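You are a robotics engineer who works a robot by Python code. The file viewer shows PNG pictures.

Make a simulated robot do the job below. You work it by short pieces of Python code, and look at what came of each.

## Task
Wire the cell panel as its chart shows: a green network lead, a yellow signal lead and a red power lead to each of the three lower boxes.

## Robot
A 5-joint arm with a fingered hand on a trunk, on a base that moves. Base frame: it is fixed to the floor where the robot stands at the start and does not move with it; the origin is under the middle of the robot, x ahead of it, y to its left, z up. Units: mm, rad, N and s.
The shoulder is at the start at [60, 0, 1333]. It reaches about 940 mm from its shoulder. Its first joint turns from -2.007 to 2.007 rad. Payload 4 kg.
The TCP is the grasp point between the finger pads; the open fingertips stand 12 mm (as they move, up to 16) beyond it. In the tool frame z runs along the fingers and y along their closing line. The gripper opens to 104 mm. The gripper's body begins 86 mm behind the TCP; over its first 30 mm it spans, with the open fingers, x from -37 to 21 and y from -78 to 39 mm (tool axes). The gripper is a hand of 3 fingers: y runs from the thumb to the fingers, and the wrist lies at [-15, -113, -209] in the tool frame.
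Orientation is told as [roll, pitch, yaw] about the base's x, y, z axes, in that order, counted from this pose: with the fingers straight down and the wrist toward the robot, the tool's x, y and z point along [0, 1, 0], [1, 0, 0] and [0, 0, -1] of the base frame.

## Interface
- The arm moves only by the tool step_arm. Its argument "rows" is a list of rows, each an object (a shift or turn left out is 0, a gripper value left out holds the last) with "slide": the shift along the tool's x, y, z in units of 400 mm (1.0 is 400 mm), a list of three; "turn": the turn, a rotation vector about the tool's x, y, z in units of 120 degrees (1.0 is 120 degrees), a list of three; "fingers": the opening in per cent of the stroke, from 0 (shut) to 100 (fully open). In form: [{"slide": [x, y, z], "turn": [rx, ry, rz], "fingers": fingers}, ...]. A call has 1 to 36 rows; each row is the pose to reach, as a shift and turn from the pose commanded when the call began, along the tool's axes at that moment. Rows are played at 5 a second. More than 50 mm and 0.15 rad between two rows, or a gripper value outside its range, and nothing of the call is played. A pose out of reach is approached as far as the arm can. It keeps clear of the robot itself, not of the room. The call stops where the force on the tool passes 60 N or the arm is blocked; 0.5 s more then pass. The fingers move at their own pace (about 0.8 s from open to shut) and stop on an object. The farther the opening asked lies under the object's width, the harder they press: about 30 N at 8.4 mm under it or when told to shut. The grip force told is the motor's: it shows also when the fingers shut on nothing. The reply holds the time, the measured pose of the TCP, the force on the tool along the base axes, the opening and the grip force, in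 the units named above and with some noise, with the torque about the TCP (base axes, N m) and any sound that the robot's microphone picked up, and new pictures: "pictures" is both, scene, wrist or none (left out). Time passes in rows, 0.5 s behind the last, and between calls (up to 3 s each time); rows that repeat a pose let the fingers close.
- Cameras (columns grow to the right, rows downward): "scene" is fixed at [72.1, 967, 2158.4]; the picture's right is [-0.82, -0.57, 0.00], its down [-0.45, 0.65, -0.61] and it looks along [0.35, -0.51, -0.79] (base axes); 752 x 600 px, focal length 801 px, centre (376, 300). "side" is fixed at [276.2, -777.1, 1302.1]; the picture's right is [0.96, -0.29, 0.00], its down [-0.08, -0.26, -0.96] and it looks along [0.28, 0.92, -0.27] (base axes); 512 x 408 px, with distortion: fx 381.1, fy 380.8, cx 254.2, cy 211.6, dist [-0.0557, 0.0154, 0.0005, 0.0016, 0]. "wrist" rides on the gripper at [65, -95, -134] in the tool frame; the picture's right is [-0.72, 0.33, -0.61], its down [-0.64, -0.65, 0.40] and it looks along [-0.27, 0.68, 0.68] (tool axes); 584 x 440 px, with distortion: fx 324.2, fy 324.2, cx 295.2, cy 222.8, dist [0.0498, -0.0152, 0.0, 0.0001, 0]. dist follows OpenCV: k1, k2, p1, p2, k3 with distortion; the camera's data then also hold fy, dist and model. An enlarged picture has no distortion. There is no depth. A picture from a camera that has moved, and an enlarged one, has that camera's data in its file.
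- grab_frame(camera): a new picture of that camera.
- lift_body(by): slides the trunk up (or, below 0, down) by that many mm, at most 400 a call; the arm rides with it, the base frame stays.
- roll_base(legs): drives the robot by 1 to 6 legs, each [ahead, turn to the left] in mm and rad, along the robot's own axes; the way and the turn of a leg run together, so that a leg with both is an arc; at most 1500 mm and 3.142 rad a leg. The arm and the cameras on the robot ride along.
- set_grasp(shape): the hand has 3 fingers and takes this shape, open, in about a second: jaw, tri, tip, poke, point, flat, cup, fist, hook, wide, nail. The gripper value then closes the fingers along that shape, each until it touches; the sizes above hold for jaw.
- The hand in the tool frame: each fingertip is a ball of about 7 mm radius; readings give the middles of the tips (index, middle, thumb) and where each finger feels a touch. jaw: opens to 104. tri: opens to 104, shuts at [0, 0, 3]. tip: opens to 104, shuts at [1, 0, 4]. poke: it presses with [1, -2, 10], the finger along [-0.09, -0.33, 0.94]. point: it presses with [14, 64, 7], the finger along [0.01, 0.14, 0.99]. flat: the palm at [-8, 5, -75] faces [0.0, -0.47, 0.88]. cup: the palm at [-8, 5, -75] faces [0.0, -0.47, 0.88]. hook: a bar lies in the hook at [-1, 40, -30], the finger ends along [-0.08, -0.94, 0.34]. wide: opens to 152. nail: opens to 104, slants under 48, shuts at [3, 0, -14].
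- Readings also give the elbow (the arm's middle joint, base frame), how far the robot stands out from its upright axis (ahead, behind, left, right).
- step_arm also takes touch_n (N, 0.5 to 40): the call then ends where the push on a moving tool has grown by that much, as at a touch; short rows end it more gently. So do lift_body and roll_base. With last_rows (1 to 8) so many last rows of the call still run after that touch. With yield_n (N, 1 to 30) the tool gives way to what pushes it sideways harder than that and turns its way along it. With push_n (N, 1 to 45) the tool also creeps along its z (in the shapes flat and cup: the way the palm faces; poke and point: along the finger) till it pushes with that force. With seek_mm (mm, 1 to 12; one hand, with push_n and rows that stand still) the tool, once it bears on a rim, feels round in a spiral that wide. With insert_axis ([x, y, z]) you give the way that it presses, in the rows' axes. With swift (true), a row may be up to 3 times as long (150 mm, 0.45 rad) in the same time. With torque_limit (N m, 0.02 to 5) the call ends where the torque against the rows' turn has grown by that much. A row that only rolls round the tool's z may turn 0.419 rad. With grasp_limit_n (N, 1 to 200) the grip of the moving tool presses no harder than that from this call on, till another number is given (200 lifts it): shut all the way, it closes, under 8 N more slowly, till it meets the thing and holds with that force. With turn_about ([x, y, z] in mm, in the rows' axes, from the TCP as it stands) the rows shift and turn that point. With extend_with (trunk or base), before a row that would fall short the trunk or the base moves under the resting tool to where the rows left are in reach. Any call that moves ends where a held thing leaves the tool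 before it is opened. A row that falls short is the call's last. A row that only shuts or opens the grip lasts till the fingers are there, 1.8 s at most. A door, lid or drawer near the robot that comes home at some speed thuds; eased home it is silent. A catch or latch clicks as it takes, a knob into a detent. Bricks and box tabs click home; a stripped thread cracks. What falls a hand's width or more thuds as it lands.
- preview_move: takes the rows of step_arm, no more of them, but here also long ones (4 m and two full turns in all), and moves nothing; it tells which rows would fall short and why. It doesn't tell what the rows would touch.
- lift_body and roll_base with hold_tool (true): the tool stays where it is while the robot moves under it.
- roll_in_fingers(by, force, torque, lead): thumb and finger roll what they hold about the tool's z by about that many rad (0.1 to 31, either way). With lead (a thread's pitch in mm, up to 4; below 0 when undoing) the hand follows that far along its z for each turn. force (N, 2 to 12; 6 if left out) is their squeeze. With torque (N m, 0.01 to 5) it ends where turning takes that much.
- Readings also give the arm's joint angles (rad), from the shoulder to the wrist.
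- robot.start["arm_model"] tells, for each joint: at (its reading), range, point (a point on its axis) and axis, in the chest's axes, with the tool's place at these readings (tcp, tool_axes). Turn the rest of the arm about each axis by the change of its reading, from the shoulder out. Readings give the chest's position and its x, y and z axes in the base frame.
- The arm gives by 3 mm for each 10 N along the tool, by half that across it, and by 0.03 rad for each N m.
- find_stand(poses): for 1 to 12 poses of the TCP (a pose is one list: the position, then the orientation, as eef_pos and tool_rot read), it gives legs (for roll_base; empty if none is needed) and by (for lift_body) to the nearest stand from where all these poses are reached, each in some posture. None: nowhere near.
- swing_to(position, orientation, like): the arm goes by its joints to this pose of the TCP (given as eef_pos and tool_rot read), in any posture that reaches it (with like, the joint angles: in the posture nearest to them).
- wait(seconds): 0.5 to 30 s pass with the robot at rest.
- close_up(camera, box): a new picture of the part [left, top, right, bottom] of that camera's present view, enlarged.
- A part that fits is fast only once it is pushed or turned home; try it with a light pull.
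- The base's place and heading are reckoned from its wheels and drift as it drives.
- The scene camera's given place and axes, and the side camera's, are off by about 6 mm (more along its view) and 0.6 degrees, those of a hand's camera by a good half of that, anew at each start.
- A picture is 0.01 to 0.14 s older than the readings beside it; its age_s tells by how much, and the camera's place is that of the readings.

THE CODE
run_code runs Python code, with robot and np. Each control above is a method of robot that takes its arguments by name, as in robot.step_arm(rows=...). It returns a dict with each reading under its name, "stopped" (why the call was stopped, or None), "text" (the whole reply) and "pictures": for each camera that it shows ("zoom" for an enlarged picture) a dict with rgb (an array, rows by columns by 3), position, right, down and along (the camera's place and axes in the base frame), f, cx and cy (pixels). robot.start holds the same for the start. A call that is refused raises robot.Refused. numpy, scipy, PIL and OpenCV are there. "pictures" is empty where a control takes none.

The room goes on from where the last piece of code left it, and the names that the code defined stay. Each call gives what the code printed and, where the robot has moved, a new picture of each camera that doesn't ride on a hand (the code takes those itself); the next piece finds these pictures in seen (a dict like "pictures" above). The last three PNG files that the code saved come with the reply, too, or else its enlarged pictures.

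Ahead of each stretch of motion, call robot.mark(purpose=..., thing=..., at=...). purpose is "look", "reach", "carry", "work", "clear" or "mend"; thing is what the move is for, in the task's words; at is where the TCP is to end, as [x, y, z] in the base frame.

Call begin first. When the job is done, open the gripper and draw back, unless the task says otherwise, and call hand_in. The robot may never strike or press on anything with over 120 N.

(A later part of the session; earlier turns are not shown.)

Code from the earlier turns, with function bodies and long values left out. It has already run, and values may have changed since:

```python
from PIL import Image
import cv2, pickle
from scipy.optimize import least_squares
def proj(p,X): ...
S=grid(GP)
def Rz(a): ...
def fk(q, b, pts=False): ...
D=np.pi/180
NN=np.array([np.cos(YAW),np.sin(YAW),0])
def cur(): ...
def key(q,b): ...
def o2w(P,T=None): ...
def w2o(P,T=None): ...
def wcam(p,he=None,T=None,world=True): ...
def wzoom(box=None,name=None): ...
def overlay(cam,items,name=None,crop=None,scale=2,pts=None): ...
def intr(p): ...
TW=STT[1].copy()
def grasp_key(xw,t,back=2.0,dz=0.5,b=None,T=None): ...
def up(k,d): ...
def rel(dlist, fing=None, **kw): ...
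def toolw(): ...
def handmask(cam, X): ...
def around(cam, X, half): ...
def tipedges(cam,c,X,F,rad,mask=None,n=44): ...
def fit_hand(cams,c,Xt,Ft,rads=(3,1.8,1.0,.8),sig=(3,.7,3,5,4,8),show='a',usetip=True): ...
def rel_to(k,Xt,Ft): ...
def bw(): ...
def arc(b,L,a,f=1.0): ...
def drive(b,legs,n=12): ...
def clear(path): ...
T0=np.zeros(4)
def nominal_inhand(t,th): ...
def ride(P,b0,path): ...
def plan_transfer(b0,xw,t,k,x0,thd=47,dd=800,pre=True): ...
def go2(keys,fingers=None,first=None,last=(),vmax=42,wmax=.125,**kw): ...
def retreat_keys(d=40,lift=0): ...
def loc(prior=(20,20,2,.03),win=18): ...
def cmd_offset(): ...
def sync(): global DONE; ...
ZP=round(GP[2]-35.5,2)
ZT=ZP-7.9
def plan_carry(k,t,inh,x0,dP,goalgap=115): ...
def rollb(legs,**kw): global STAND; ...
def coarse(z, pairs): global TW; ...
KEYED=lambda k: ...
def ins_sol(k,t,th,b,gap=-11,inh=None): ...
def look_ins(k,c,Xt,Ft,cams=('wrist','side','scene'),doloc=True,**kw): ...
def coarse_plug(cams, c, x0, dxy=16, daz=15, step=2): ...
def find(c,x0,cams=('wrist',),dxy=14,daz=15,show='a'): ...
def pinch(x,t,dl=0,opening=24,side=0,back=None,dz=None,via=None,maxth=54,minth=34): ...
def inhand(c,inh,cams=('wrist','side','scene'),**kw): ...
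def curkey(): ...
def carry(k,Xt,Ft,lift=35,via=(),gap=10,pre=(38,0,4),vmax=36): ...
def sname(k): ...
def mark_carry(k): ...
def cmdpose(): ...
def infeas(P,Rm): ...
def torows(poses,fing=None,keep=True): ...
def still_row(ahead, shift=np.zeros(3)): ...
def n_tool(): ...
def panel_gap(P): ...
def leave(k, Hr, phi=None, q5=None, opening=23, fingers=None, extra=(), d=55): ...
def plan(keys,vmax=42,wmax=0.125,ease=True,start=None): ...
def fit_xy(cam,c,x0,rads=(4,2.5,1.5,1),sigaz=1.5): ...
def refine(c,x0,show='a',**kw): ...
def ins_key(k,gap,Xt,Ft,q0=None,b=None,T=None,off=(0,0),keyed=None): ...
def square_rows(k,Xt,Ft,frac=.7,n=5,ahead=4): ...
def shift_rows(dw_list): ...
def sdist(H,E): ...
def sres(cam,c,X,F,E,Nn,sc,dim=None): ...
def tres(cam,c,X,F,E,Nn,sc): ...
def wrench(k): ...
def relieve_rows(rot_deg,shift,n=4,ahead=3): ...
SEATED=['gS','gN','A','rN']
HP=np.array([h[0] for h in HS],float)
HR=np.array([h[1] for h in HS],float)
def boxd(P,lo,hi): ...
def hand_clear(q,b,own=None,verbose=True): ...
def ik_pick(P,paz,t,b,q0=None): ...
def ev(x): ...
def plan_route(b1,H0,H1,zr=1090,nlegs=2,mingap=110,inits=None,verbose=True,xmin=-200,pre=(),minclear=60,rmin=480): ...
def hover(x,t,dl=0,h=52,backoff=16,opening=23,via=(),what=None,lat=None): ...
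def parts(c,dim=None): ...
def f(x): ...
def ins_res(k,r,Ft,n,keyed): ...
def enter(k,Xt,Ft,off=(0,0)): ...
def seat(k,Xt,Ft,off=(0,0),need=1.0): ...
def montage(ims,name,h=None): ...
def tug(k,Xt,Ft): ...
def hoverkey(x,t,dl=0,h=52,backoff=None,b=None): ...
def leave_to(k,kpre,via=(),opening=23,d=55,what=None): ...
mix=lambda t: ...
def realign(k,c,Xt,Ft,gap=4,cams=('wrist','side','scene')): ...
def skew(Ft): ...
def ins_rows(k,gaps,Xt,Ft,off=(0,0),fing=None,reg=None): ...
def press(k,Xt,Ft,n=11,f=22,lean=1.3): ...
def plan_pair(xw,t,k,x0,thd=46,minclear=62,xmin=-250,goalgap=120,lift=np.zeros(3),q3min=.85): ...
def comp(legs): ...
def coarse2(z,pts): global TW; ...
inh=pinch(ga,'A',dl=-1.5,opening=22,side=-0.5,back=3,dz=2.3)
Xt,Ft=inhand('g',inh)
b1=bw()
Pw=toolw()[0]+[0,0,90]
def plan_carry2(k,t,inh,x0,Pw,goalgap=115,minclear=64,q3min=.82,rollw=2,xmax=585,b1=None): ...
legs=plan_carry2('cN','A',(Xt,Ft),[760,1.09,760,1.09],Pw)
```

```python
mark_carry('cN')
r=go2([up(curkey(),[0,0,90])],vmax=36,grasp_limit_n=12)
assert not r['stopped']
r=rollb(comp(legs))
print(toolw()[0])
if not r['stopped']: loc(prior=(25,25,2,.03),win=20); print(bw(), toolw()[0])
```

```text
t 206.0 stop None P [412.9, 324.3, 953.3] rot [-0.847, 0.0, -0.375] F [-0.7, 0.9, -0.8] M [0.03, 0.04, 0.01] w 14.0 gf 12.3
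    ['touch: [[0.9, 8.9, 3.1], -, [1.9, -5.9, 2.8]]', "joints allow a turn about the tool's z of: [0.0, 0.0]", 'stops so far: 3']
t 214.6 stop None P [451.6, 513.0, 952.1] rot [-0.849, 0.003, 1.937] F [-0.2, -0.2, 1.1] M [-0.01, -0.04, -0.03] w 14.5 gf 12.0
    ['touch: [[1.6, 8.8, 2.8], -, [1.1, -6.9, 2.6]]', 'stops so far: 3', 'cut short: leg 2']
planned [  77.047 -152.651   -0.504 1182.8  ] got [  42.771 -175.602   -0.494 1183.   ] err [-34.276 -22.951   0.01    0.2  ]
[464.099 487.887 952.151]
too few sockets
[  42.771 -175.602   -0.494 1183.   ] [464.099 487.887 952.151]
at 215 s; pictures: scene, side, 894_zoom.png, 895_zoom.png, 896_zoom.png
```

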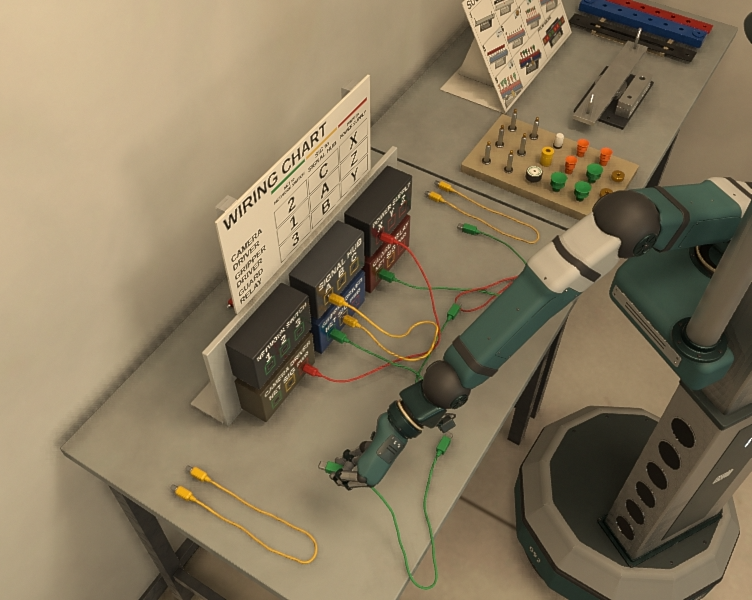

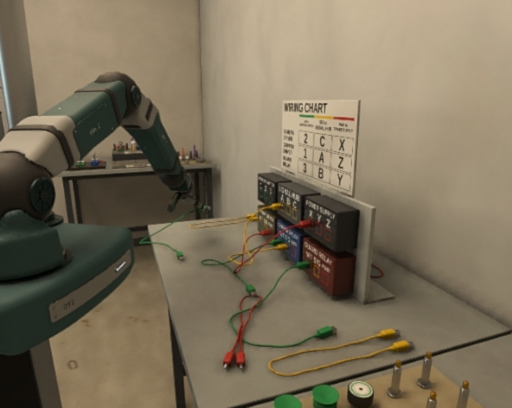

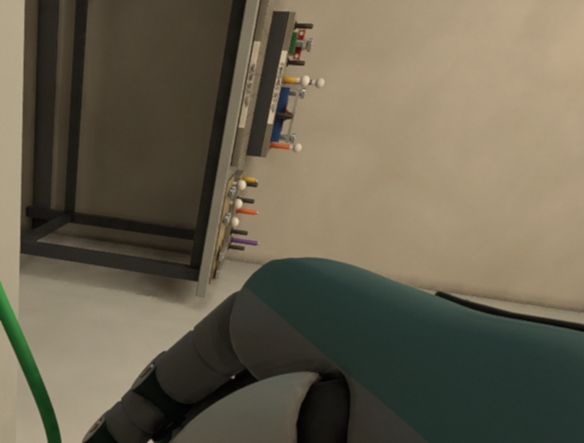

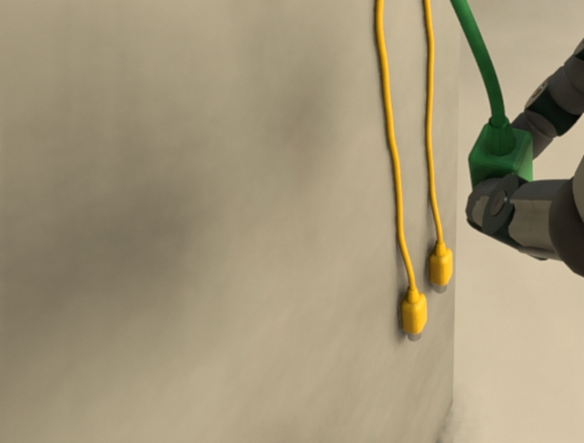

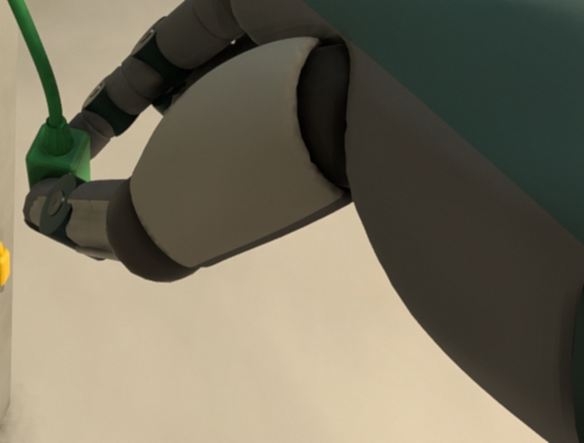

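```python
Pw,Rw=toolw(); X=Pw+Rw@Xt; F=Rw@Ft
cs=[around(cm,X,60) for cm in('scene','side')]
montage([overlay(cm,[('g',X,F)],crop=int(55*cm['f']/np.linalg.norm(X-cm['position'])),scale=2) for cm in cs],'a',h=500)
```

```text
at 215 s; pictures: a.png
```

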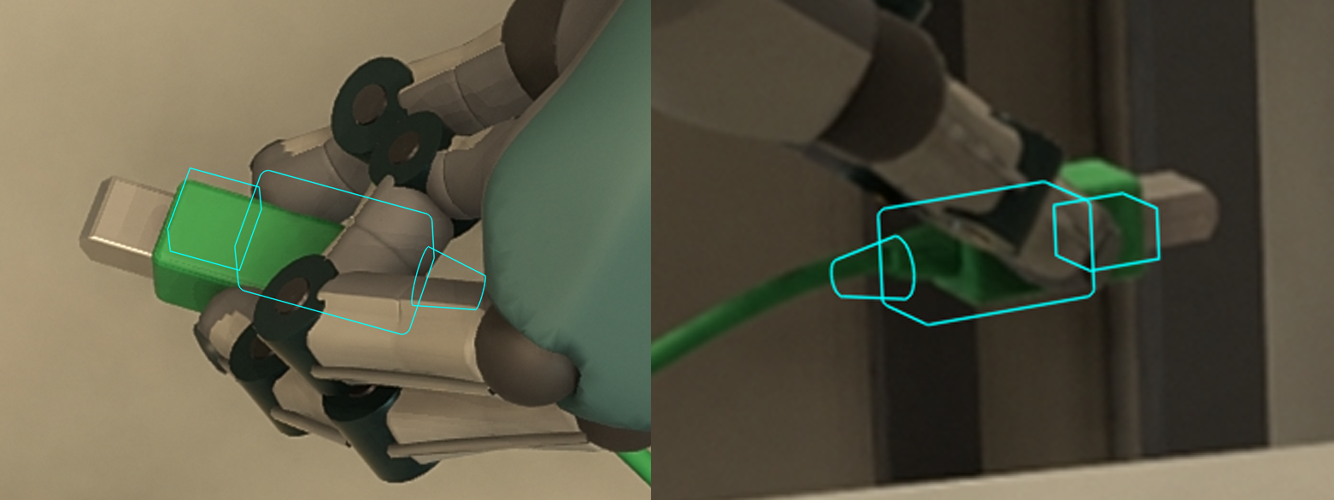

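```python
TW=TW+np.array([11.5,8,0,0])
Xt2,Ft2=inhand('g',(Xt,Ft))
for g in (40,10,-11):
    ki,qi,e,ro=ins_key('cN',g,Xt2,Ft2); print(g,qi,e,ro/D,hand_clear(qi,bw()))
print(bw(),clear(bw()[None]))
```

```text
in hand [0.73 0.84 6.01] d roll,yaw,pitch [ 0.1  0.6 -0.6] sd [0.22 0.37 0.48] [0.9 0.6 0.4] shift [-1.7 -0.2 -0.4  1.7] n [(30, 0), (24, 24), (21, 28)] p_tool [-0.67   0.003  0.742] tip [-17.    0.9  25.6]
40 [-1.424  1.184  1.172 -0.22  -1.019] 0.8847658125327486 1.297913769694196 {}
10 [-1.397  1.246  1.043 -0.156 -1.037] 0.5331960470087042 0.8090071018574291 {}
-11 [-1.378  1.297  0.937 -0.103 -1.05 ] 0.29664809601610687 0.4600972726952088 {'boxes': (8, 0)}
[  54.271 -167.602   -0.494 1183.   ] 34.95604177634385
at 215 s; pictures: a.png
```

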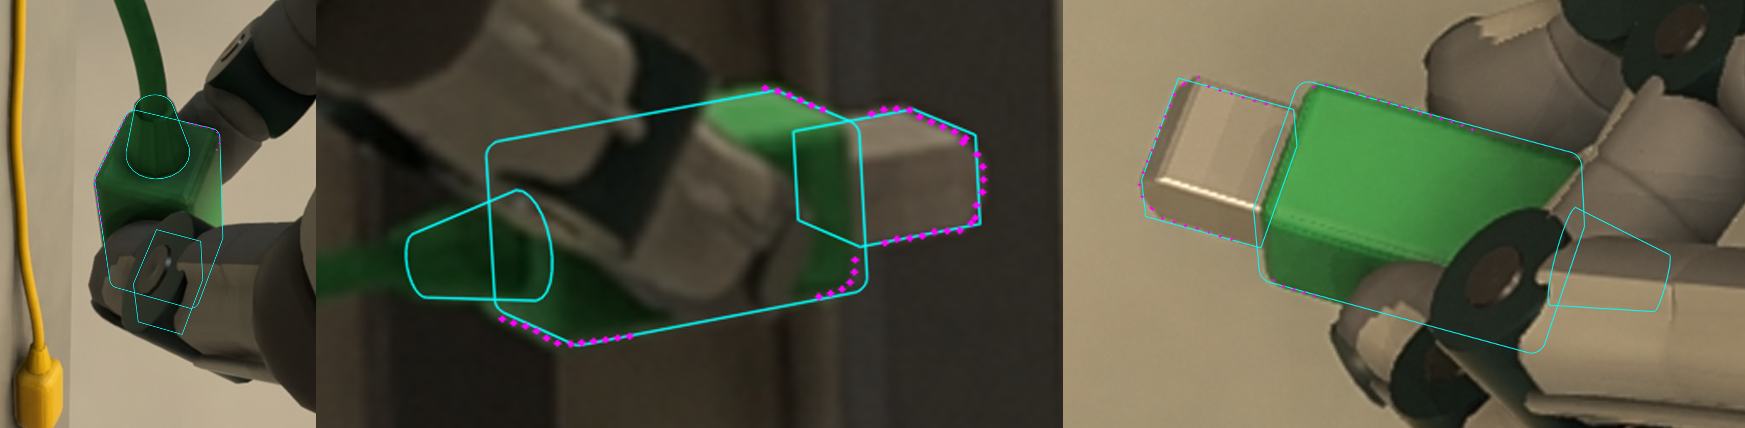

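```python
Xt,Ft=Xt2,Ft2
ki,qi,e,ro=ins_key('cN',-11,Xt,Ft); Pt,Rt=fk(qi,cur()[3]); print('cam',o2w(Pt+Rt@np.array([65,-95,-134.])),'wrist',o2w(Pt+Rt@np.array([-15,-113,-209.])))
r=carry('cN',Xt,Ft,lift=0,gap=14,pre=(50,0,10))
loc(prior=(8,8,2,.02),win=14)
Xt,Ft=look_ins('cN','g',Xt,Ft)
```

```text
cam [511.637 318.426 940.488] wrist [ 512.332  298.567 1049.823]
q [-1.4    1.237  1.062 -0.165 -1.035] e 0.58 0.3 roll 0.9
t 216.6 stop None P [602.7, 446.0, 899.3] rot [-0.816, -0.025, 1.705] F [0.3, -0.4, -0.2] M [0.01, -0.01, 0.03] w 13.8 gf 12.8
    ['touch: [[-0.4, 9.0, 2.2], -, [-0.1, -7.7, 3.1]]', "joints allow a turn about the tool's z of: [0.0, 0.0]", 'stops so far: 3']
too few sockets
locate: shift [-5.281  1.663 -0.491 -0.001] sockets [[], [], ['cS'], ['1']] rms 0.54 T [-3.861  5.61  -0.441 -0.045]
in hand [0.19 0.75 6.38] d roll,yaw,pitch [-1.6 -0.4  0.3] sd [0.22 0.38 0.49] [0.9 0.9 0.4] shift [-0.3 -0.6 -0.1  0. ] n [(32, 0), (23, 25), (19, 13)] p_tool [-0.666 -0.004  0.746] tip [-17.4   0.6  26.1]
tip vs cN: depth -16.2 left 0.1 up -0.4 | yaw 2.2 pitch up -1.5 roll -0.7
at 217 s; pictures: scene, side, a.png
```

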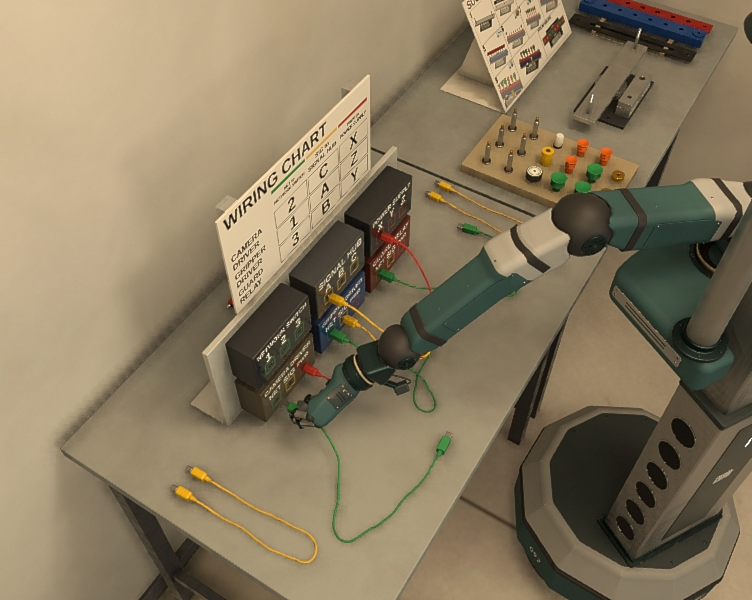

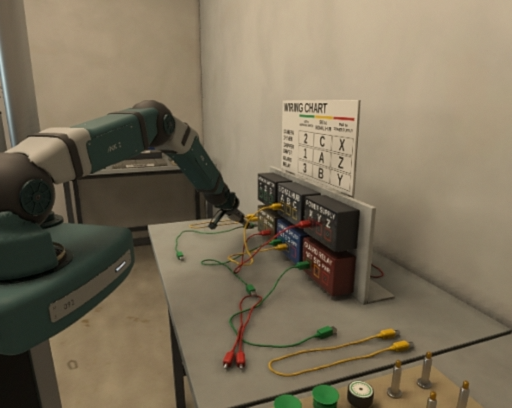

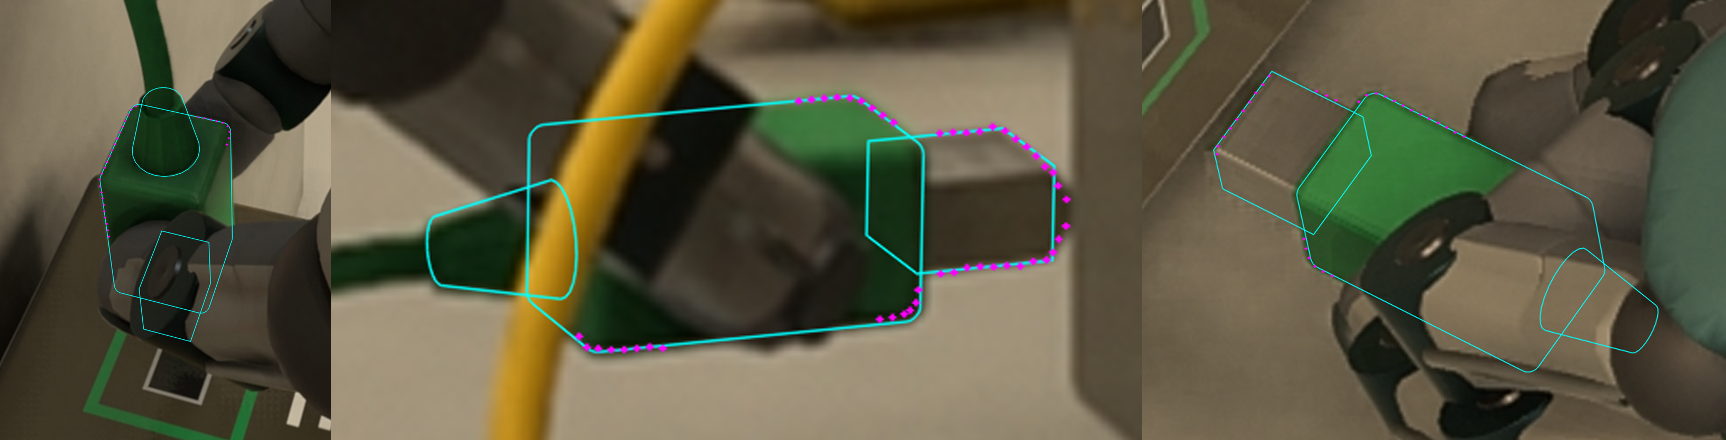

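```python
REG=6
print('skew',skew(Ft))
res=seat('cN',Xt,Ft); print(res,SEATED)
```

```text
skew 1.8364404966097452
tip vs cN: depth -16.2 left 0.1 up -0.4 | yaw 2.2 pitch up -1.5 roll -0.7
enter: stop True F [-2.2, 0.1, -1.0] gf 11.7 []
tip vs cN: depth 2.6 left 1.0 up 0.9 | yaw 1.5 pitch up -0.4 roll -0.2
press: stop None gf 29.9 w 13.2 ['heard: snap']
wrench at socket: F [-21.3  -2.2   0.1] M [-0.053 -0.09   0.152]
tip vs cN: depth 14.4 left 0.9 up 1.6 | yaw 1.0 pitch up -0.1 roll -0.4
tug: pull 3.1 F [3.1, -0.3, -0.8] stop None ['mean force: [1.87, 0.23, -1.55]']
tip vs cN: depth 12.9 left 0.3 up 1.5 | yaw 1.4 pitch up -0.0 roll -0.2
3.0589512116708915 ['gS', 'gN', 'A', 'rN', 'cP', 'X', 'cN']
at 223 s; pictures: scene, side
```

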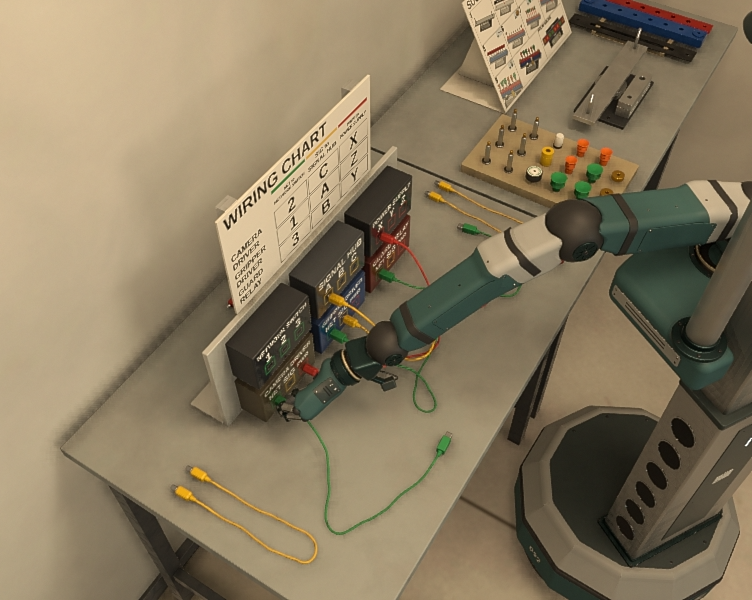

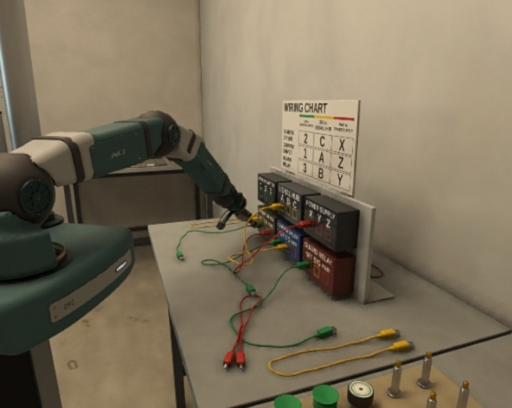

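```python
Y1a=find('y',np.array([701,609,ZP,2*D]),cams=('scene','side'),show='a'); Y1b=find('y',np.array([698,651,ZP,2*D]),cams=('scene',),show=None)
G1b=find('g',np.array([380,325,ZP,-100*D]),cams=('scene','side'),dxy=25,daz=25,show='b')
print(Y1a/[1,1,1,D],Y1b/[1,1,1,D],G1b/[1,1,1,D])
def plan_single(xw,t,k,x0,thd=46,minclear=62,q3min=.85,rollw=.1,h0=None,extra=None):
    cz=bw()[3]
    def ev(x):
        b1=np.r_[x[:3],cz]; kg,th,e,qg=grasp_key(xw,t,b=b1,T=T0); ki,qi,e2,ro=ins_sol(k,t,th,b1); return b1,th,qg,qi,ro,e+e2
    def f(x):
        b1,th,qg,qi,ro,e=ev(x)
        r=np.r_[(th/D-thd)/2,ro/D*rollw,max(0,minclear-clear(b1[None]))/3,max(0,q3min-qi[2])*30,max(0,q3min-qg[2])*30,max(0,qg[2]-1.9)*10,max(0,abs(qg[0])-1.75)*50,max(0,abs(qi[0])-1.75)*50,e,(x[2]-(x0[2] if h0 is None else h0))*1.]
        return r if extra is None else np.r_[r,extra(b1)]
    x=least_squares(f,np.array(x0,float),x_scale=[100,100,.2],diff_step=1e-3,max_nfev=50).x; b1,th,qg,qi,ro,e=ev(x)
    print('b1',b1,'th',round(th/D,1),'roll',round(ro/D,1),'qg',qg,'qi',qi,'clear',clear(b1[None]).round(),round(e,2),hand_clear(qg,b1),hand_clear(qi,b1)); return b1,qg,qi
b1,qg,qi=plan_single(Y1a,'B','cS',[245,1110,-2.35])
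b1_,qg_,qi_=plan_single(Y1b,'B','cS',[245,1110,-2.35])
```

```text
y [698.169 610.655 858.787] az 4.7 med 0.06 rms 0.35 [65, 26]
   score 0.57 moved [-2.8  1.7]
y [694.825 652.45  858.62 ] az 4.8 med 0.05 rms 0.06 [65]
   score 0.92 moved [-3.2  1.5]
g [373.547 315.115 858.61 ] az -83.1 med 0.16 rms 0.68 [64, 43]
   score 0.65 moved [-6.5 -9.9]
[698.169 610.655 858.787   4.738] [694.825 652.45  858.62    4.83 ] [373.547 315.115 858.61  -83.073]
b1 [ 173.873 1094.528   -2.359 1183.6  ] th 46.7 roll -43.8 qg [-1.639  1.139  1.527 -0.515  1.055] qi [-1.41   1.56   0.849 -0.867  0.566] clear 187.0 0.62 {'table': (0, 0)} {'table': (19, 19), 'boxes': (9, 0), 'cP': (20, 5), 'cN': (-12, 2)}
b1 [ 197.495 1113.315   -2.358 1183.6  ] th 46.4 roll -44.0 qg [-1.638  1.084  1.675 -0.605  1.051] qi [-1.375  1.56   0.849 -0.866  0.561] clear 198.0 1.26 {'table': (0, 0)} {'table': (19, 19), 'boxes': (9, 0), 'cP': (21, 5), 'cN': (-10, 2)}
at 223 s; pictures: a.png, b.png
```

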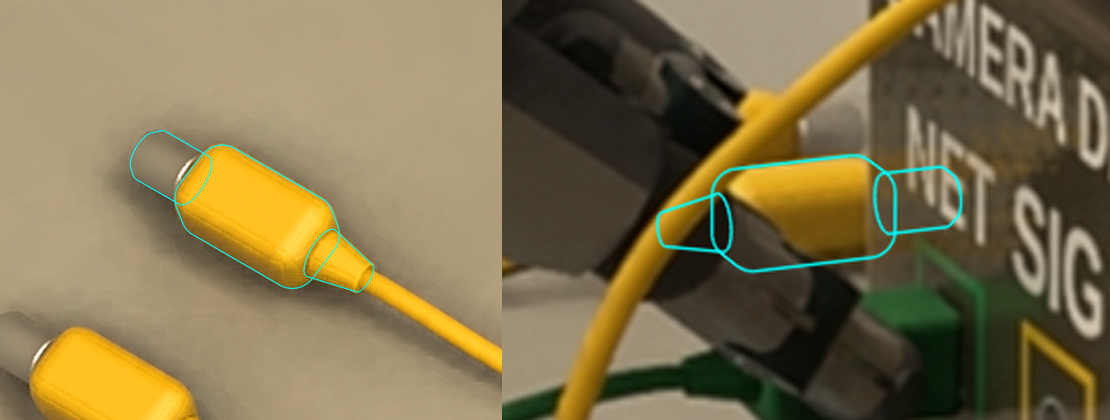

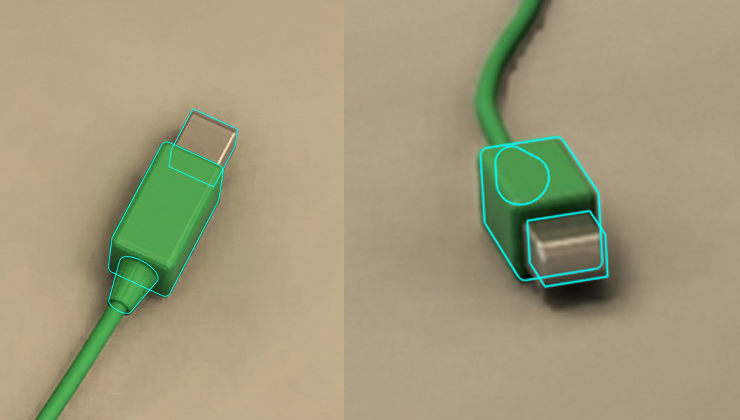

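```python
for sh in [(100,950),(100,900),(80,850),(60,750),(40,650)]:
    h=-2.3; b=np.r_[np.array(sh)-60*np.array([np.cos(h),np.sin(h)]),h,1183]
    ki,qi,e2,ro=ins_sol('cS','B',46*D,b); print(sh,round(ro/D),qi,round(e2,2),hand_clear(qi,b),clear(b[None]).round())
b1,leg,qg=plan_pair(Y1a,'B','cS',[170,1090,-2.3,200,0.1],goalgap=60)
```

```text
(100, 950) -10 [-1.451  1.215  1.268 -0.462  0.908] 0.0 {'boxes': (9, 0), 'cP': (7, 6), 'cN': (0, 1)} 111.0
(100, 900) -3 [-1.494  1.121  1.422 -0.428  0.998] 0.0 {'boxes': (9, 0), 'cP': (4, 6), 'cN': (2, 1)} 69.0
(80, 850) 5 [-1.56   1.07   1.473 -0.324  1.115] 0.0 {'boxes': (9, 0), 'cP': (0, 10), 'cN': (5, 1)} 42.0
(60, 750) 16 [-1.687  0.978  1.614 -0.243  1.309] 0.0 {'boxes': (9, 0), 'cP': (-7, 10), 'cN': (10, 1)} -7.0
(40, 650) 25 [-1.831  0.921  1.705 -0.188  1.505] 0.0 {'boxes': (9, 0), 'cP': (-8, 10), 'cN': (14, 1)} -23.0
b1 [ 178.239 1088.207   -1.837 1183.6  ] leg [171.368  -0.098] th 46.0 roll 0.0 qg [-1.112  1.078  1.684 -0.603  1.045] qi [-1.154  1.07   1.519 -0.43   1.045] 
b2 [ 125.11   925.355   -1.935 1183.6  ] clear 62.0 xmin 125.0 hand [[698.0, 611.0], [675.0, 557.0], [650.0, 504.0], [623.0, 451.0], [596.0, 399.0]] 0.0 {'table': (0, 0)} {'boxes': (9, 0), 'cP': (3, 10), 'cN': (3, 1)}
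at 223 s; pictures: none, as the robot has not moved
```

```python
print(np.c_[np.arange(len(HP)),HP,HR].round(0))
for thd in(44,48,52):
    for ro_sh in [(125,925),(115,900)]:
        pass
    b1,leg,qg=plan_pair(Y1a,'B','cS',[170,1090,-2.0,200,0.1],goalgap=60,thd=thd)
```

```text
[[   0.    0.  -13.    2.    9.]
 [   1.    1.  -21.  -14.   11.]
 [   2.    1.  -30.  -42.   13.]
 [   3.    0.  -42.  -62.   17.]
 [   4.    0.  -55.  -85.   24.]
 [   5.    0.   13.    3.    8.]
 [   6.    2.   24.   -9.    9.]
 [   7.    5.   32.  -33.   10.]
 [   8.    8.   35.  -56.   10.]
 [   9.   10.   35.  -79.   11.]
 [  10.  -13.   35.  -31.   11.]
 [  11.  -11.   19.  -32.    9.]
 [  12.  -10.    4.  -35.   10.]
 [  13.  -14.   36.  -55.   10.]
 [  14.  -16.   36.  -79.   11.]
 [  15.   -5.   10. -100.   28.]
 [  16.   -8.  -25. -115.   32.]
 [  17.  -12.  -55. -138.   36.]
 [  18.  -15.  -75. -160.   38.]
 [  19.  -15. -113. -209.   42.]
 [  20.   72. -107. -144.   23.]
 [  21.   45.  -95. -155.   11.]
 [  22.   25.  -88. -160.   12.]]
b1 [ 186.089 1096.69    -1.823 1183.6  ] leg [171.583  -0.099] th 44.0 roll 0.0 qg [-1.08   1.067  1.683 -0.567  1.014] qi [-1.123  1.058  1.522 -0.397  1.014] 
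b2 [ 135.124  932.925   -1.922 1183.6  ] clear 62.0 xmin 135.0 hand [[698.0, 611.0], [675.0, 557.0], [650.0, 503.0], [624.0, 451.0], [597.0, 399.0]] 0.0 {'table': (0, 0)} {'boxes': (9, 0), 'cP': (3, 6), 'cN': (4, 1)}
b1 [ 171.491 1079.788   -1.853 1183.6  ] leg [171.096  -0.097] th 48.0 roll 0.0 qg [-1.144  1.089  1.686 -0.641  1.075] qi [-1.185  1.082  1.516 -0.463  1.075] 
b2 [ 115.959  918.025   -1.95  1183.6  ] clear 62.0 xmin 116.0 hand [[698.0, 611.0], [674.0, 557.0], [649.0, 504.0], [623.0, 452.0], [595.0, 400.0]] 0.0 {'table': (0, 0)} {'boxes': (9, 0), 'cP': (2, 10), 'cN': (3, 1)}
b1 [ 158.691 1064.911   -1.872 1183.6  ] leg [171.42   -0.095] th 52.0 roll 0.0 qg [-1.192  1.115  1.685 -0.715  1.132] qi [-1.232  1.106  1.513 -0.534  1.132] 
b2 [ 100.055  903.9     -1.968 1183.6  ] clear 62.0 xmin 100.0 hand [[698.0, 611.0], [674.0, 557.0], [649.0, 504.0], [622.0, 452.0], [594.0, 400.0]] 0.0 {'table': (0, 0)} {'boxes': (9, 0), 'cP': (0, 10), 'cN': (3, 1)}
at 223 s; pictures: none, as the robot has not moved
```

```python
def plan_pair2(xw,t,k,x0,thd=46,minclear=62,rolld=0,h0=None,hw=3,q3min=.85,goalgap=100,xmax=None,q3max=1.9):
    cz=bw()[3]; h0=x0[2] if h0 is None else h0
    def ev(x):
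        b1=np.r_[x[:3],cz]; kg,th,e,qg=grasp_key(xw,t,b=b1,T=T0)
        p2=drive(b1,[x[3:]]); ki,qi,e2,ro=ins_sol(k,t,th,p2[-1])
        return b1,p2,th,qg,qi,ro,ride(xw[:3],b1,p2),e+e2
    def f(x):
        b1,p2,th,qg,qi,ro,hp,e=ev(x); goal=S[k]-goalgap*NN
        return np.r_[(th/D-thd)/2,(ro/D-rolld),max(0,minclear-clear(p2))/3,max(0,q3min-qi[2])*30,max(0,q3min-qg[2])*30,max(0,qg[2]-q3max)*10,max(0,qi[2]-q3max)*10,max(0,abs(qg[0])-1.75)*50,max(0,abs(qi[0])-1.75)*50,(hp[-1]-goal)[:2]/150,x[3]/1000,x[4]/2,e,(x[2]-h0)*hw]
    x=least_squares(f,np.array(x0,float),x_scale=[100,100,.2,100,.2],diff_step=1e-3,max_nfev=50).x
    b1,p2,th,qg,qi,ro,hp,e=ev(x)
    print('b1',b1,'leg',x[3:],'th',round(th/D,1),'roll',round(ro/D,1),'qg',qg,'qi',qi,'\nb2',p2[-1],'clear',clear(p2).round(),'xmin',p2[:,0].min().round(),'hand',hp[::3,:2].round(0).tolist(),round(e,2),hand_clear(qg,b1),hand_clear(qi,p2[-1]))
    return b1,x[3:],qg
b1,leg,qg=plan_pair2(Y1a,'B','cS',[220,1110,-2.25,200,0.],thd=45,rolld=-2)
H0=toolw()[0]; H1=np.r_[Y1a[:2]-[40,0],1000]
legs,Hr,p=plan_route(b1,H0,H1,zr=1030,nlegs=2,minclear=33,xmin=-260,inits=[[-700,-1.1,-800,-.6],[-400,-1,-1100,-.7]])
print(Hr,[round(clear(p[i:i+1])) for i in range(len(p))])
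```

```text
b1 [ 170.163 1111.755   -2.206 1183.6  ] leg [139.008  -0.141] th 45.0 roll -2.0 qg [-1.472  1.14   1.5   -0.468  1.029] qi [-1.541  1.368  0.854 -0.077  1.001] 
b2 [  80.104 1006.015   -2.347 1183.6  ] clear 153.0 xmin 80.0 hand [[698.0, 611.0], [659.0, 565.0], [618.0, 520.0], [576.0, 477.0], [533.0, 436.0]] 0.0 {'table': (0, 0)} {'boxes': (9, 0), 'cP': (4, 6), 'cN': (3, 1)}
legs [[-913.629, -1.626], [-589.651, -0.085]] cost 7.6 end err [-0.023 -0.01  -0.002] clear 39.0 xmin -243.0 gap 110.0 
hand [[446.0, 358.0], [428.0, 256.0], [341.0, 199.0], [483.0, 426.0], [634.0, 647.0]]
[ 446.202  358.46  1030.   ] [39, 145, 247, 344, 418, 373, 324, 271, 214, 175, 145, 126, 118, 123, 140, 168, 205]
at 223 s; pictures: none, as the robot has not moved
```

```python
kk=key(qg,b1); print(kk,curkey())
Hr[2]=1050
r=leave('cN',Hr,phi=kk[3]+0.1,q5=0.2,opening=21)
assert not r['stopped']
robot.mark(purpose='reach',thing='yellow signal lead (left), first plug',at=[float(v) for v in w2o(Y1a[:3])])
r=rollb([[L*1.003,a*1.015] for L,a in legs]); print(toolw()[0])
if not r['stopped']: loc(prior=(25,25,2,.03),win=20); print(bw(),toolw()[0])
```

```text
[693.356 610.256 861.549   2.171   1.029] [631.5   449.2   900.4     2.11   -1.049]
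t 226.0 stop None P [432.6, 373.3, 1051.0] rot [0.159, -0.217, 0.863] F [0.4, 0.0, 0.6] M [-0.03, -0.03, -0.03] w 22.1 gf 0.0
    ["joints allow a turn about the tool's z of: [0.0, 0.0]", 'stops so far: 3']
t 234.1 stop None P [648.9, 608.0, 1050.1] rot [0.155, -0.217, -0.921] F [-0.5, -0.6, -0.4] M [0.03, 0.01, -0.02] w 22.1 gf 0.1
    ['stops so far: 3', 'cut short: leg 1']
planned [ 190.963 1108.697   -2.232 1183.2  ] got [ 242.718 1082.621   -2.28  1183.3  ] err [ 51.755 -26.076  -0.048   0.1  ]
[ 671.988  583.505 1049.659]
too few sockets
[ 242.718 1082.621   -2.28  1183.3  ] [ 671.988  583.505 1049.659]
at 234 s; pictures: scene, side, 960_zoom.png, 961_zoom.png, 962_zoom.png
```

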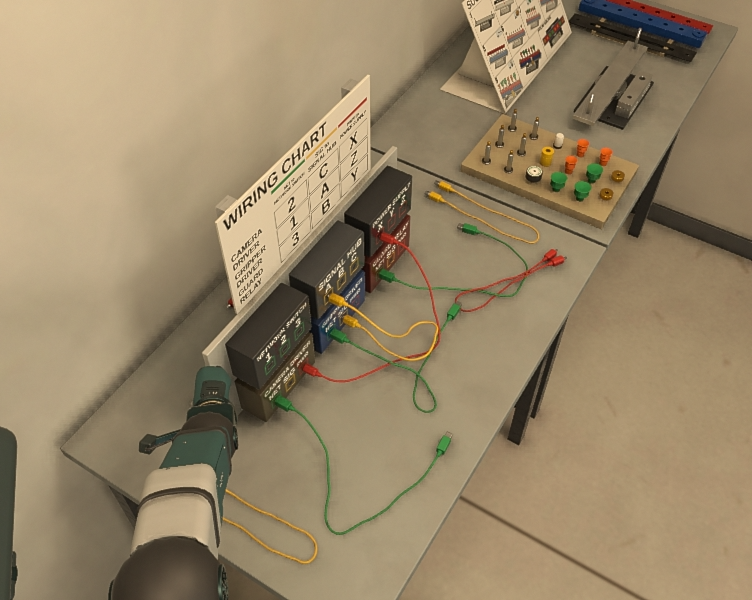

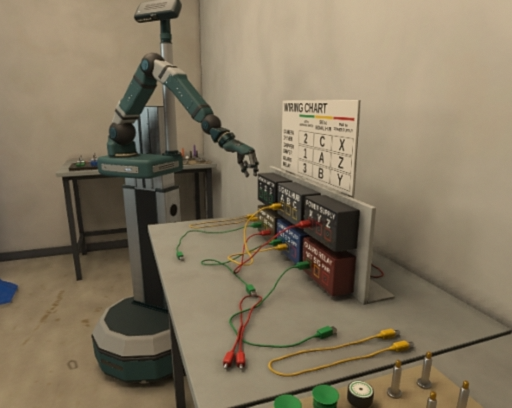

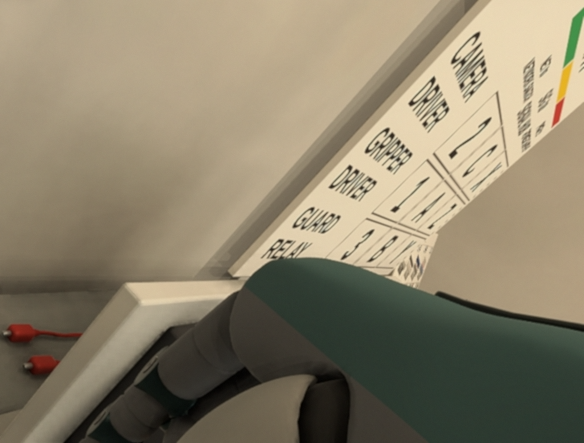

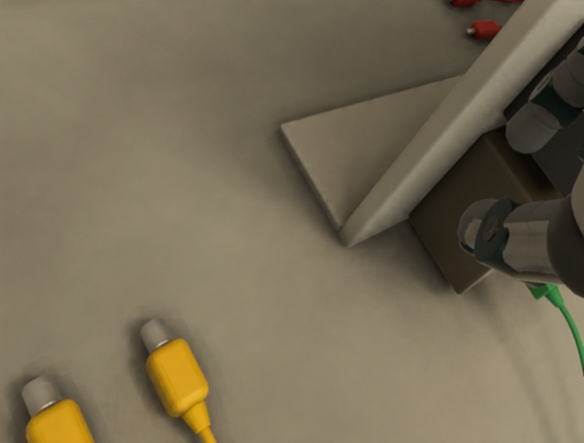

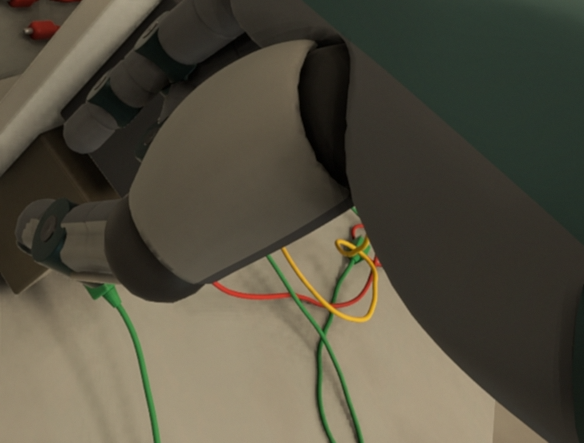

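```python
ya=find('y',Y1a,cams=('wrist',),dxy=30,daz=10,show='a'); yb=find('y',Y1b+np.r_[(ya-Y1a)[:2],0,0],cams=('wrist',),dxy=12,daz=10,show=None)
print(ya/[1,1,1,D],yb/[1,1,1,D])
z=wzoom(); Image.fromarray(cv2.resize(z['rgb'],None,fx=2,fy=2,interpolation=cv2.INTER_CUBIC)).save('w.png')
```

```text
y [698.422 630.522 858.62 ] az 5.5 med 0.07 rms 0.1 [63]
   score 0.93 moved [ 0.3 19.9]
y [694.322 672.048 858.62 ] az 6.3 med 0.06 rms 0.08 [25]
   score 0.39 moved [-0.8 -0.3]
[698.422 630.522 858.62    5.543] [694.322 672.048 858.62    6.252]
at 234 s; pictures: a.png, w.png
```

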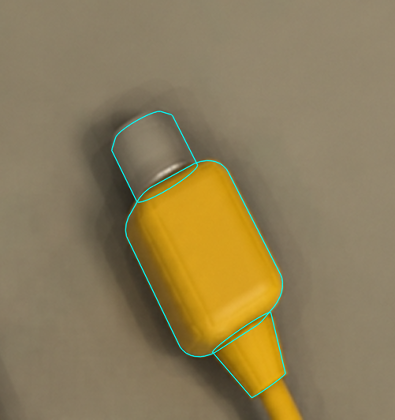

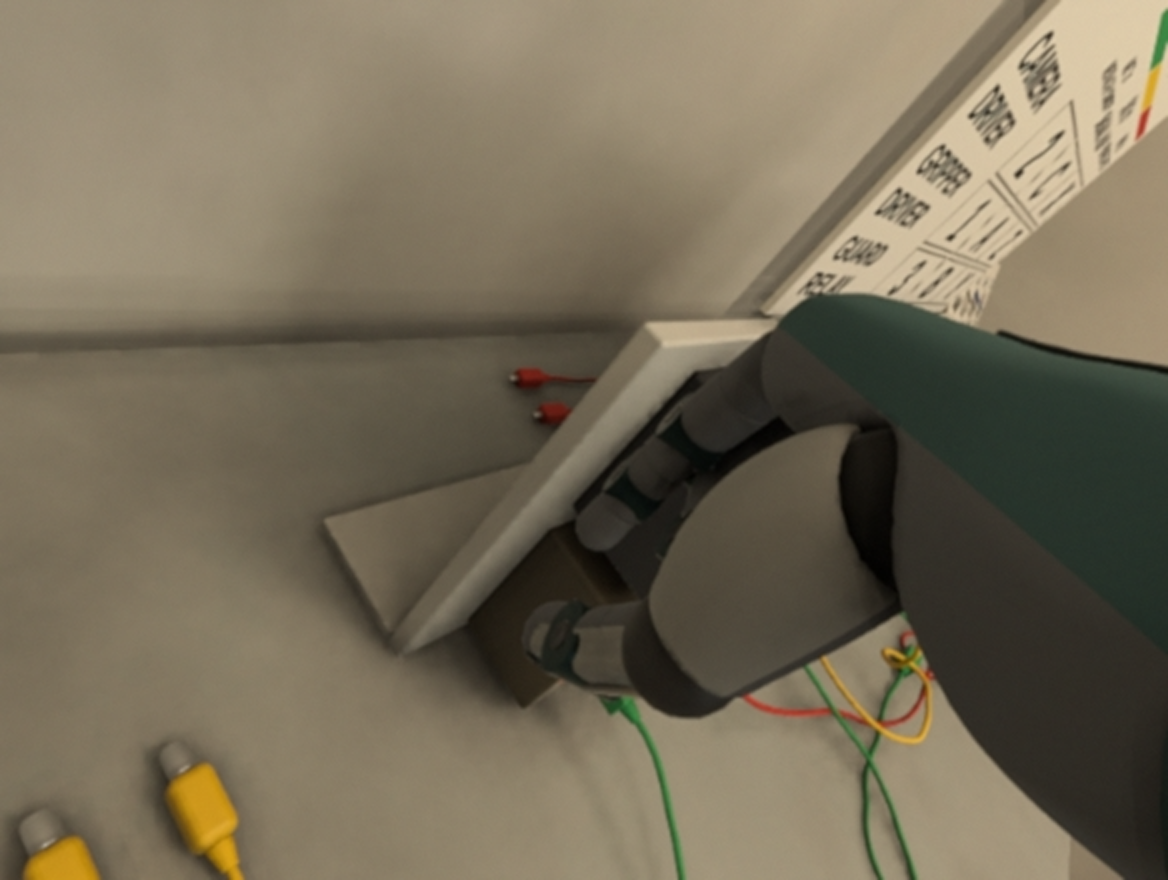

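```python
def retw(seen_xy,true_xy,dyaw=0.):
    global TW
    o=w2o(np.r_[seen_xy[:2],ZP]); yaw=TW[3]+dyaw; TW=np.r_[np.r_[true_xy[:2],ZP]-Rz(yaw)@o,yaw]; print('TW',TW,'base',bw())
retw(ya,Y1a,-0.95*D)
cw=wcam(z)
def gp(cam,uv,zz):
    # pixel -> point on the plane z=zz
    s=least_squares(lambda p:(proj(cam,np.array([[p[0],p[1],zz]]))[0]-np.array(uv)),cam['position'][:2]+cam['along'][:2]*300); return s.x.round(1)
for n,uv,zz in [('R3 far',(529,377),ZP),('R3 near',(552,413),ZP),('foot corner',(324,521),ZT+8),('plate front bottom',(402,655),ZT),('plate top back',(645,324),1080),('plate top front',(660,346),1080),('table back',(0,356),ZT),('table back',(560,336),ZT),('box corner',(525,708),ZT)]:
    print(n,gp(cw,(np.array(uv)+.5)/2-.5,zz))
R3f=find('r',np.r_[gp(cw,(264,188),ZP),ZP,90*D],cams=('wrist',),dxy=12,daz=15,show='a')
R3n=find('r',np.r_[gp(cw,(276,206),ZP),ZP,90*D],cams=('wrist',),dxy=12,daz=15,show='b')
print(R3f/[1,1,1,D],R3n/[1,1,1,D])
for dl in(-3,0,3):
    kg,th,e,qg=grasp_key(Y1a+[0,0,0,dl*D],'B',dz=2); print(dl,th/D,qg)
```

```text
TW [-14.378  -2.527  -0.441  -0.062] base [ 250.024 1070.247   -2.297 1183.3  ]
R3 far [905.8 275.9]
R3 near [863.2 279.1]
foot corner [809.1 512.6]
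plate front bottom [722.9 503.9]
plate top back [737.1 499.4]
plate top front [726.1 501.4]
table back [947.1 618.2]
table back [965.9 178.9]
box corner [666.1 452.3]
r [904.167 276.73  858.619] az 88.1 med 0.15 rms 0.21 [68]
   score 0.85 moved [-2.2  0.7]
r [862.429 278.8   858.619] az 88.1 med 0.19 rms 0.23 [68]
   score 0.86 moved [-1.3  0.7]
[904.167 276.73  858.619  88.064] [862.429 278.8   858.619  88.097]
-3 47.045362122581736 [-1.527  1.028  1.843 -0.725  1.06 ]
0 41.296857162971776 [-1.528  0.999  1.823 -0.608  0.97 ]
3 36.49088414251859 [-1.529  0.98   1.801 -0.512  0.888]
at 234 s; pictures: a.png, b.png
```

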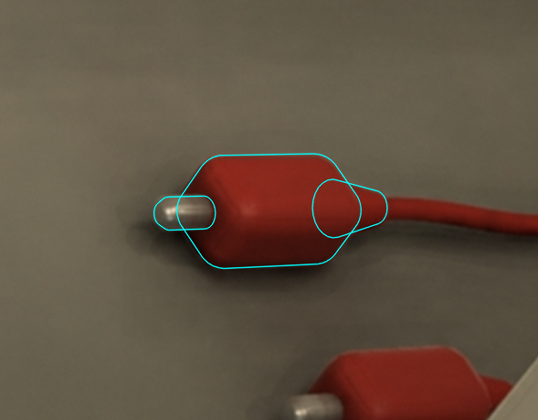

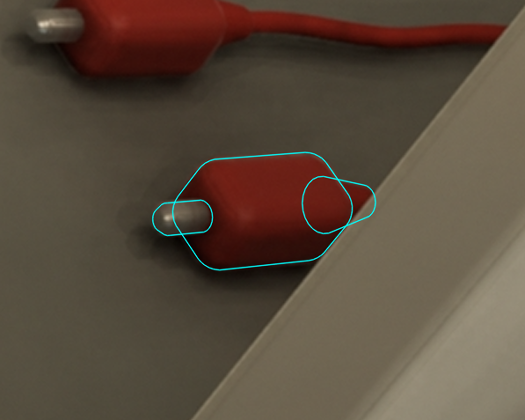

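```python
r=hover(Y1a,'B',dl=-2,opening=23,lat=0,backoff=32,what='yellow signal lead (left), first plug')
print(toolw()[0])
ya=refine('y',Y1a); print(ya/[1,1,1,D])
```

```text
theta 45.0 q [-1.527  1.017  1.837 -0.683  1.029] 0.0
[661.953 607.825 913.359]
wrist fit: d [-0.6  0.7] az 4.8 sd [0.16 0.06] n 55
[697.557 611.329 858.787   4.787]
at 237 s; pictures: scene, side, a.png
```

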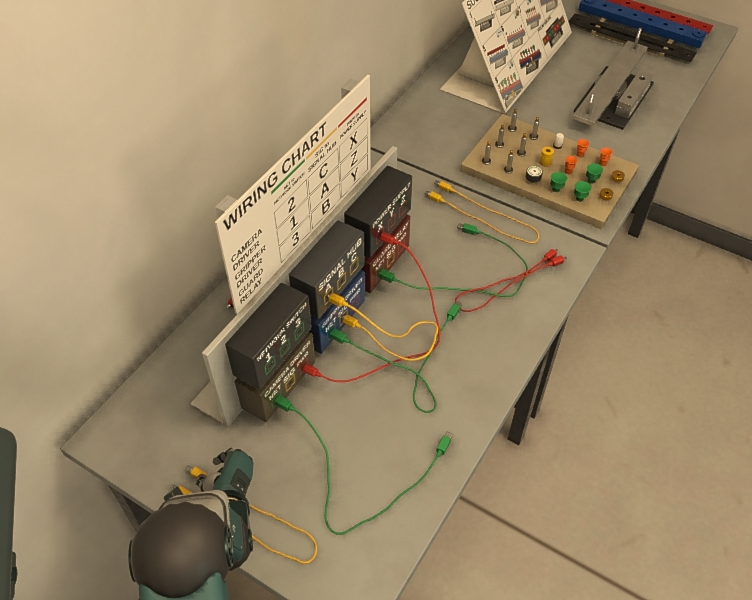

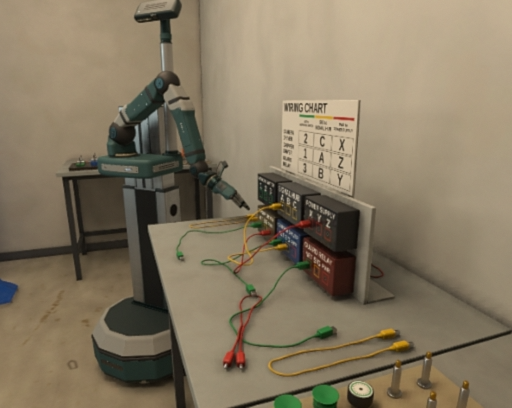

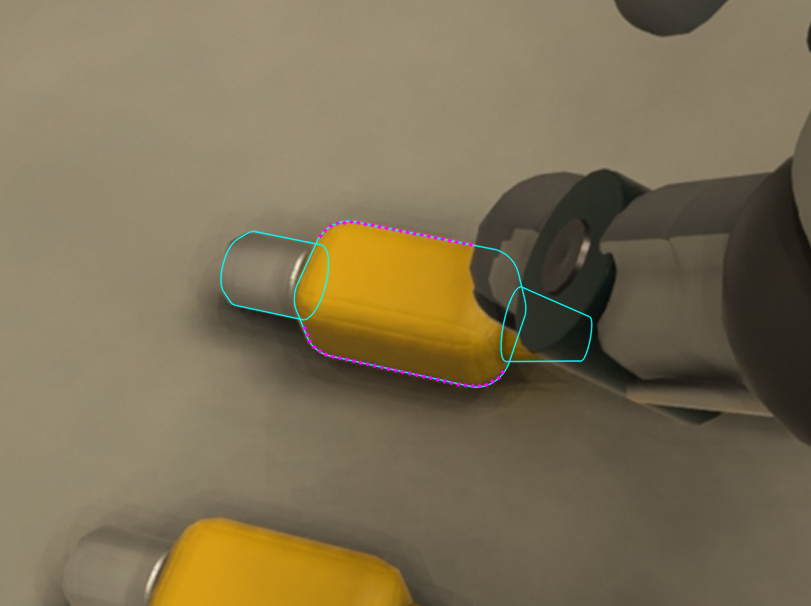

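```python
inh=pinch(ya,'B',dl=-2,opening=23,side=0,back=3.5,dz=2.2)
Xt,Ft=inhand('y',inh,cams=('wrist','side'))
Pw=toolw()[0]+[-60,0,80]
leg=plan_carry2('cS','B',(Xt,Ft),[220,-0.1],Pw,goalgap=150,xmax=700)
```

```text
theta 44.7
down: F [-0.3, 0.9, -1.0] touch None err [0.4 0.4 1.3] None
shut: F [-0.2, -0.1, -0.5] gf 30.2 w 9.1 touch [[0.1, 7.5, 3.7], None, [-0.8, -8.9, 3.0]] [[0.8, 10.7, 4.0], [-9.1, -3.4, -52.7], [0.4, -12.7, 1.5]]
in hand [-0.06 -1.49  8.04] d roll,yaw,pitch [-1.3  2.9  0.4] sd [0.23 0.36 0.53] [2.5 0.6 0.7] shift [-0.4 -0.2] n [(38, 22), (21, 11)] p_tool [ 0.704 -0.071  0.707] tip [18.5 -3.4 26.7]
legs [134.687  -0.131] roll 0.02 qi [-1.578  1.15   1.296 -0.257  1.049] b2 [ 154.417  975.716   -2.427 1183.3  ] clear 88.0 xmin 154.0 hand [[631.0, 611.0], [593.0, 574.0], [554.0, 538.0], [514.0, 504.0], [472.0, 471.0]] {'boxes': (9, 0), 'cP': (3, 6), 'cN': (6, 1)}
at 240 s; pictures: scene, side, a.png
```

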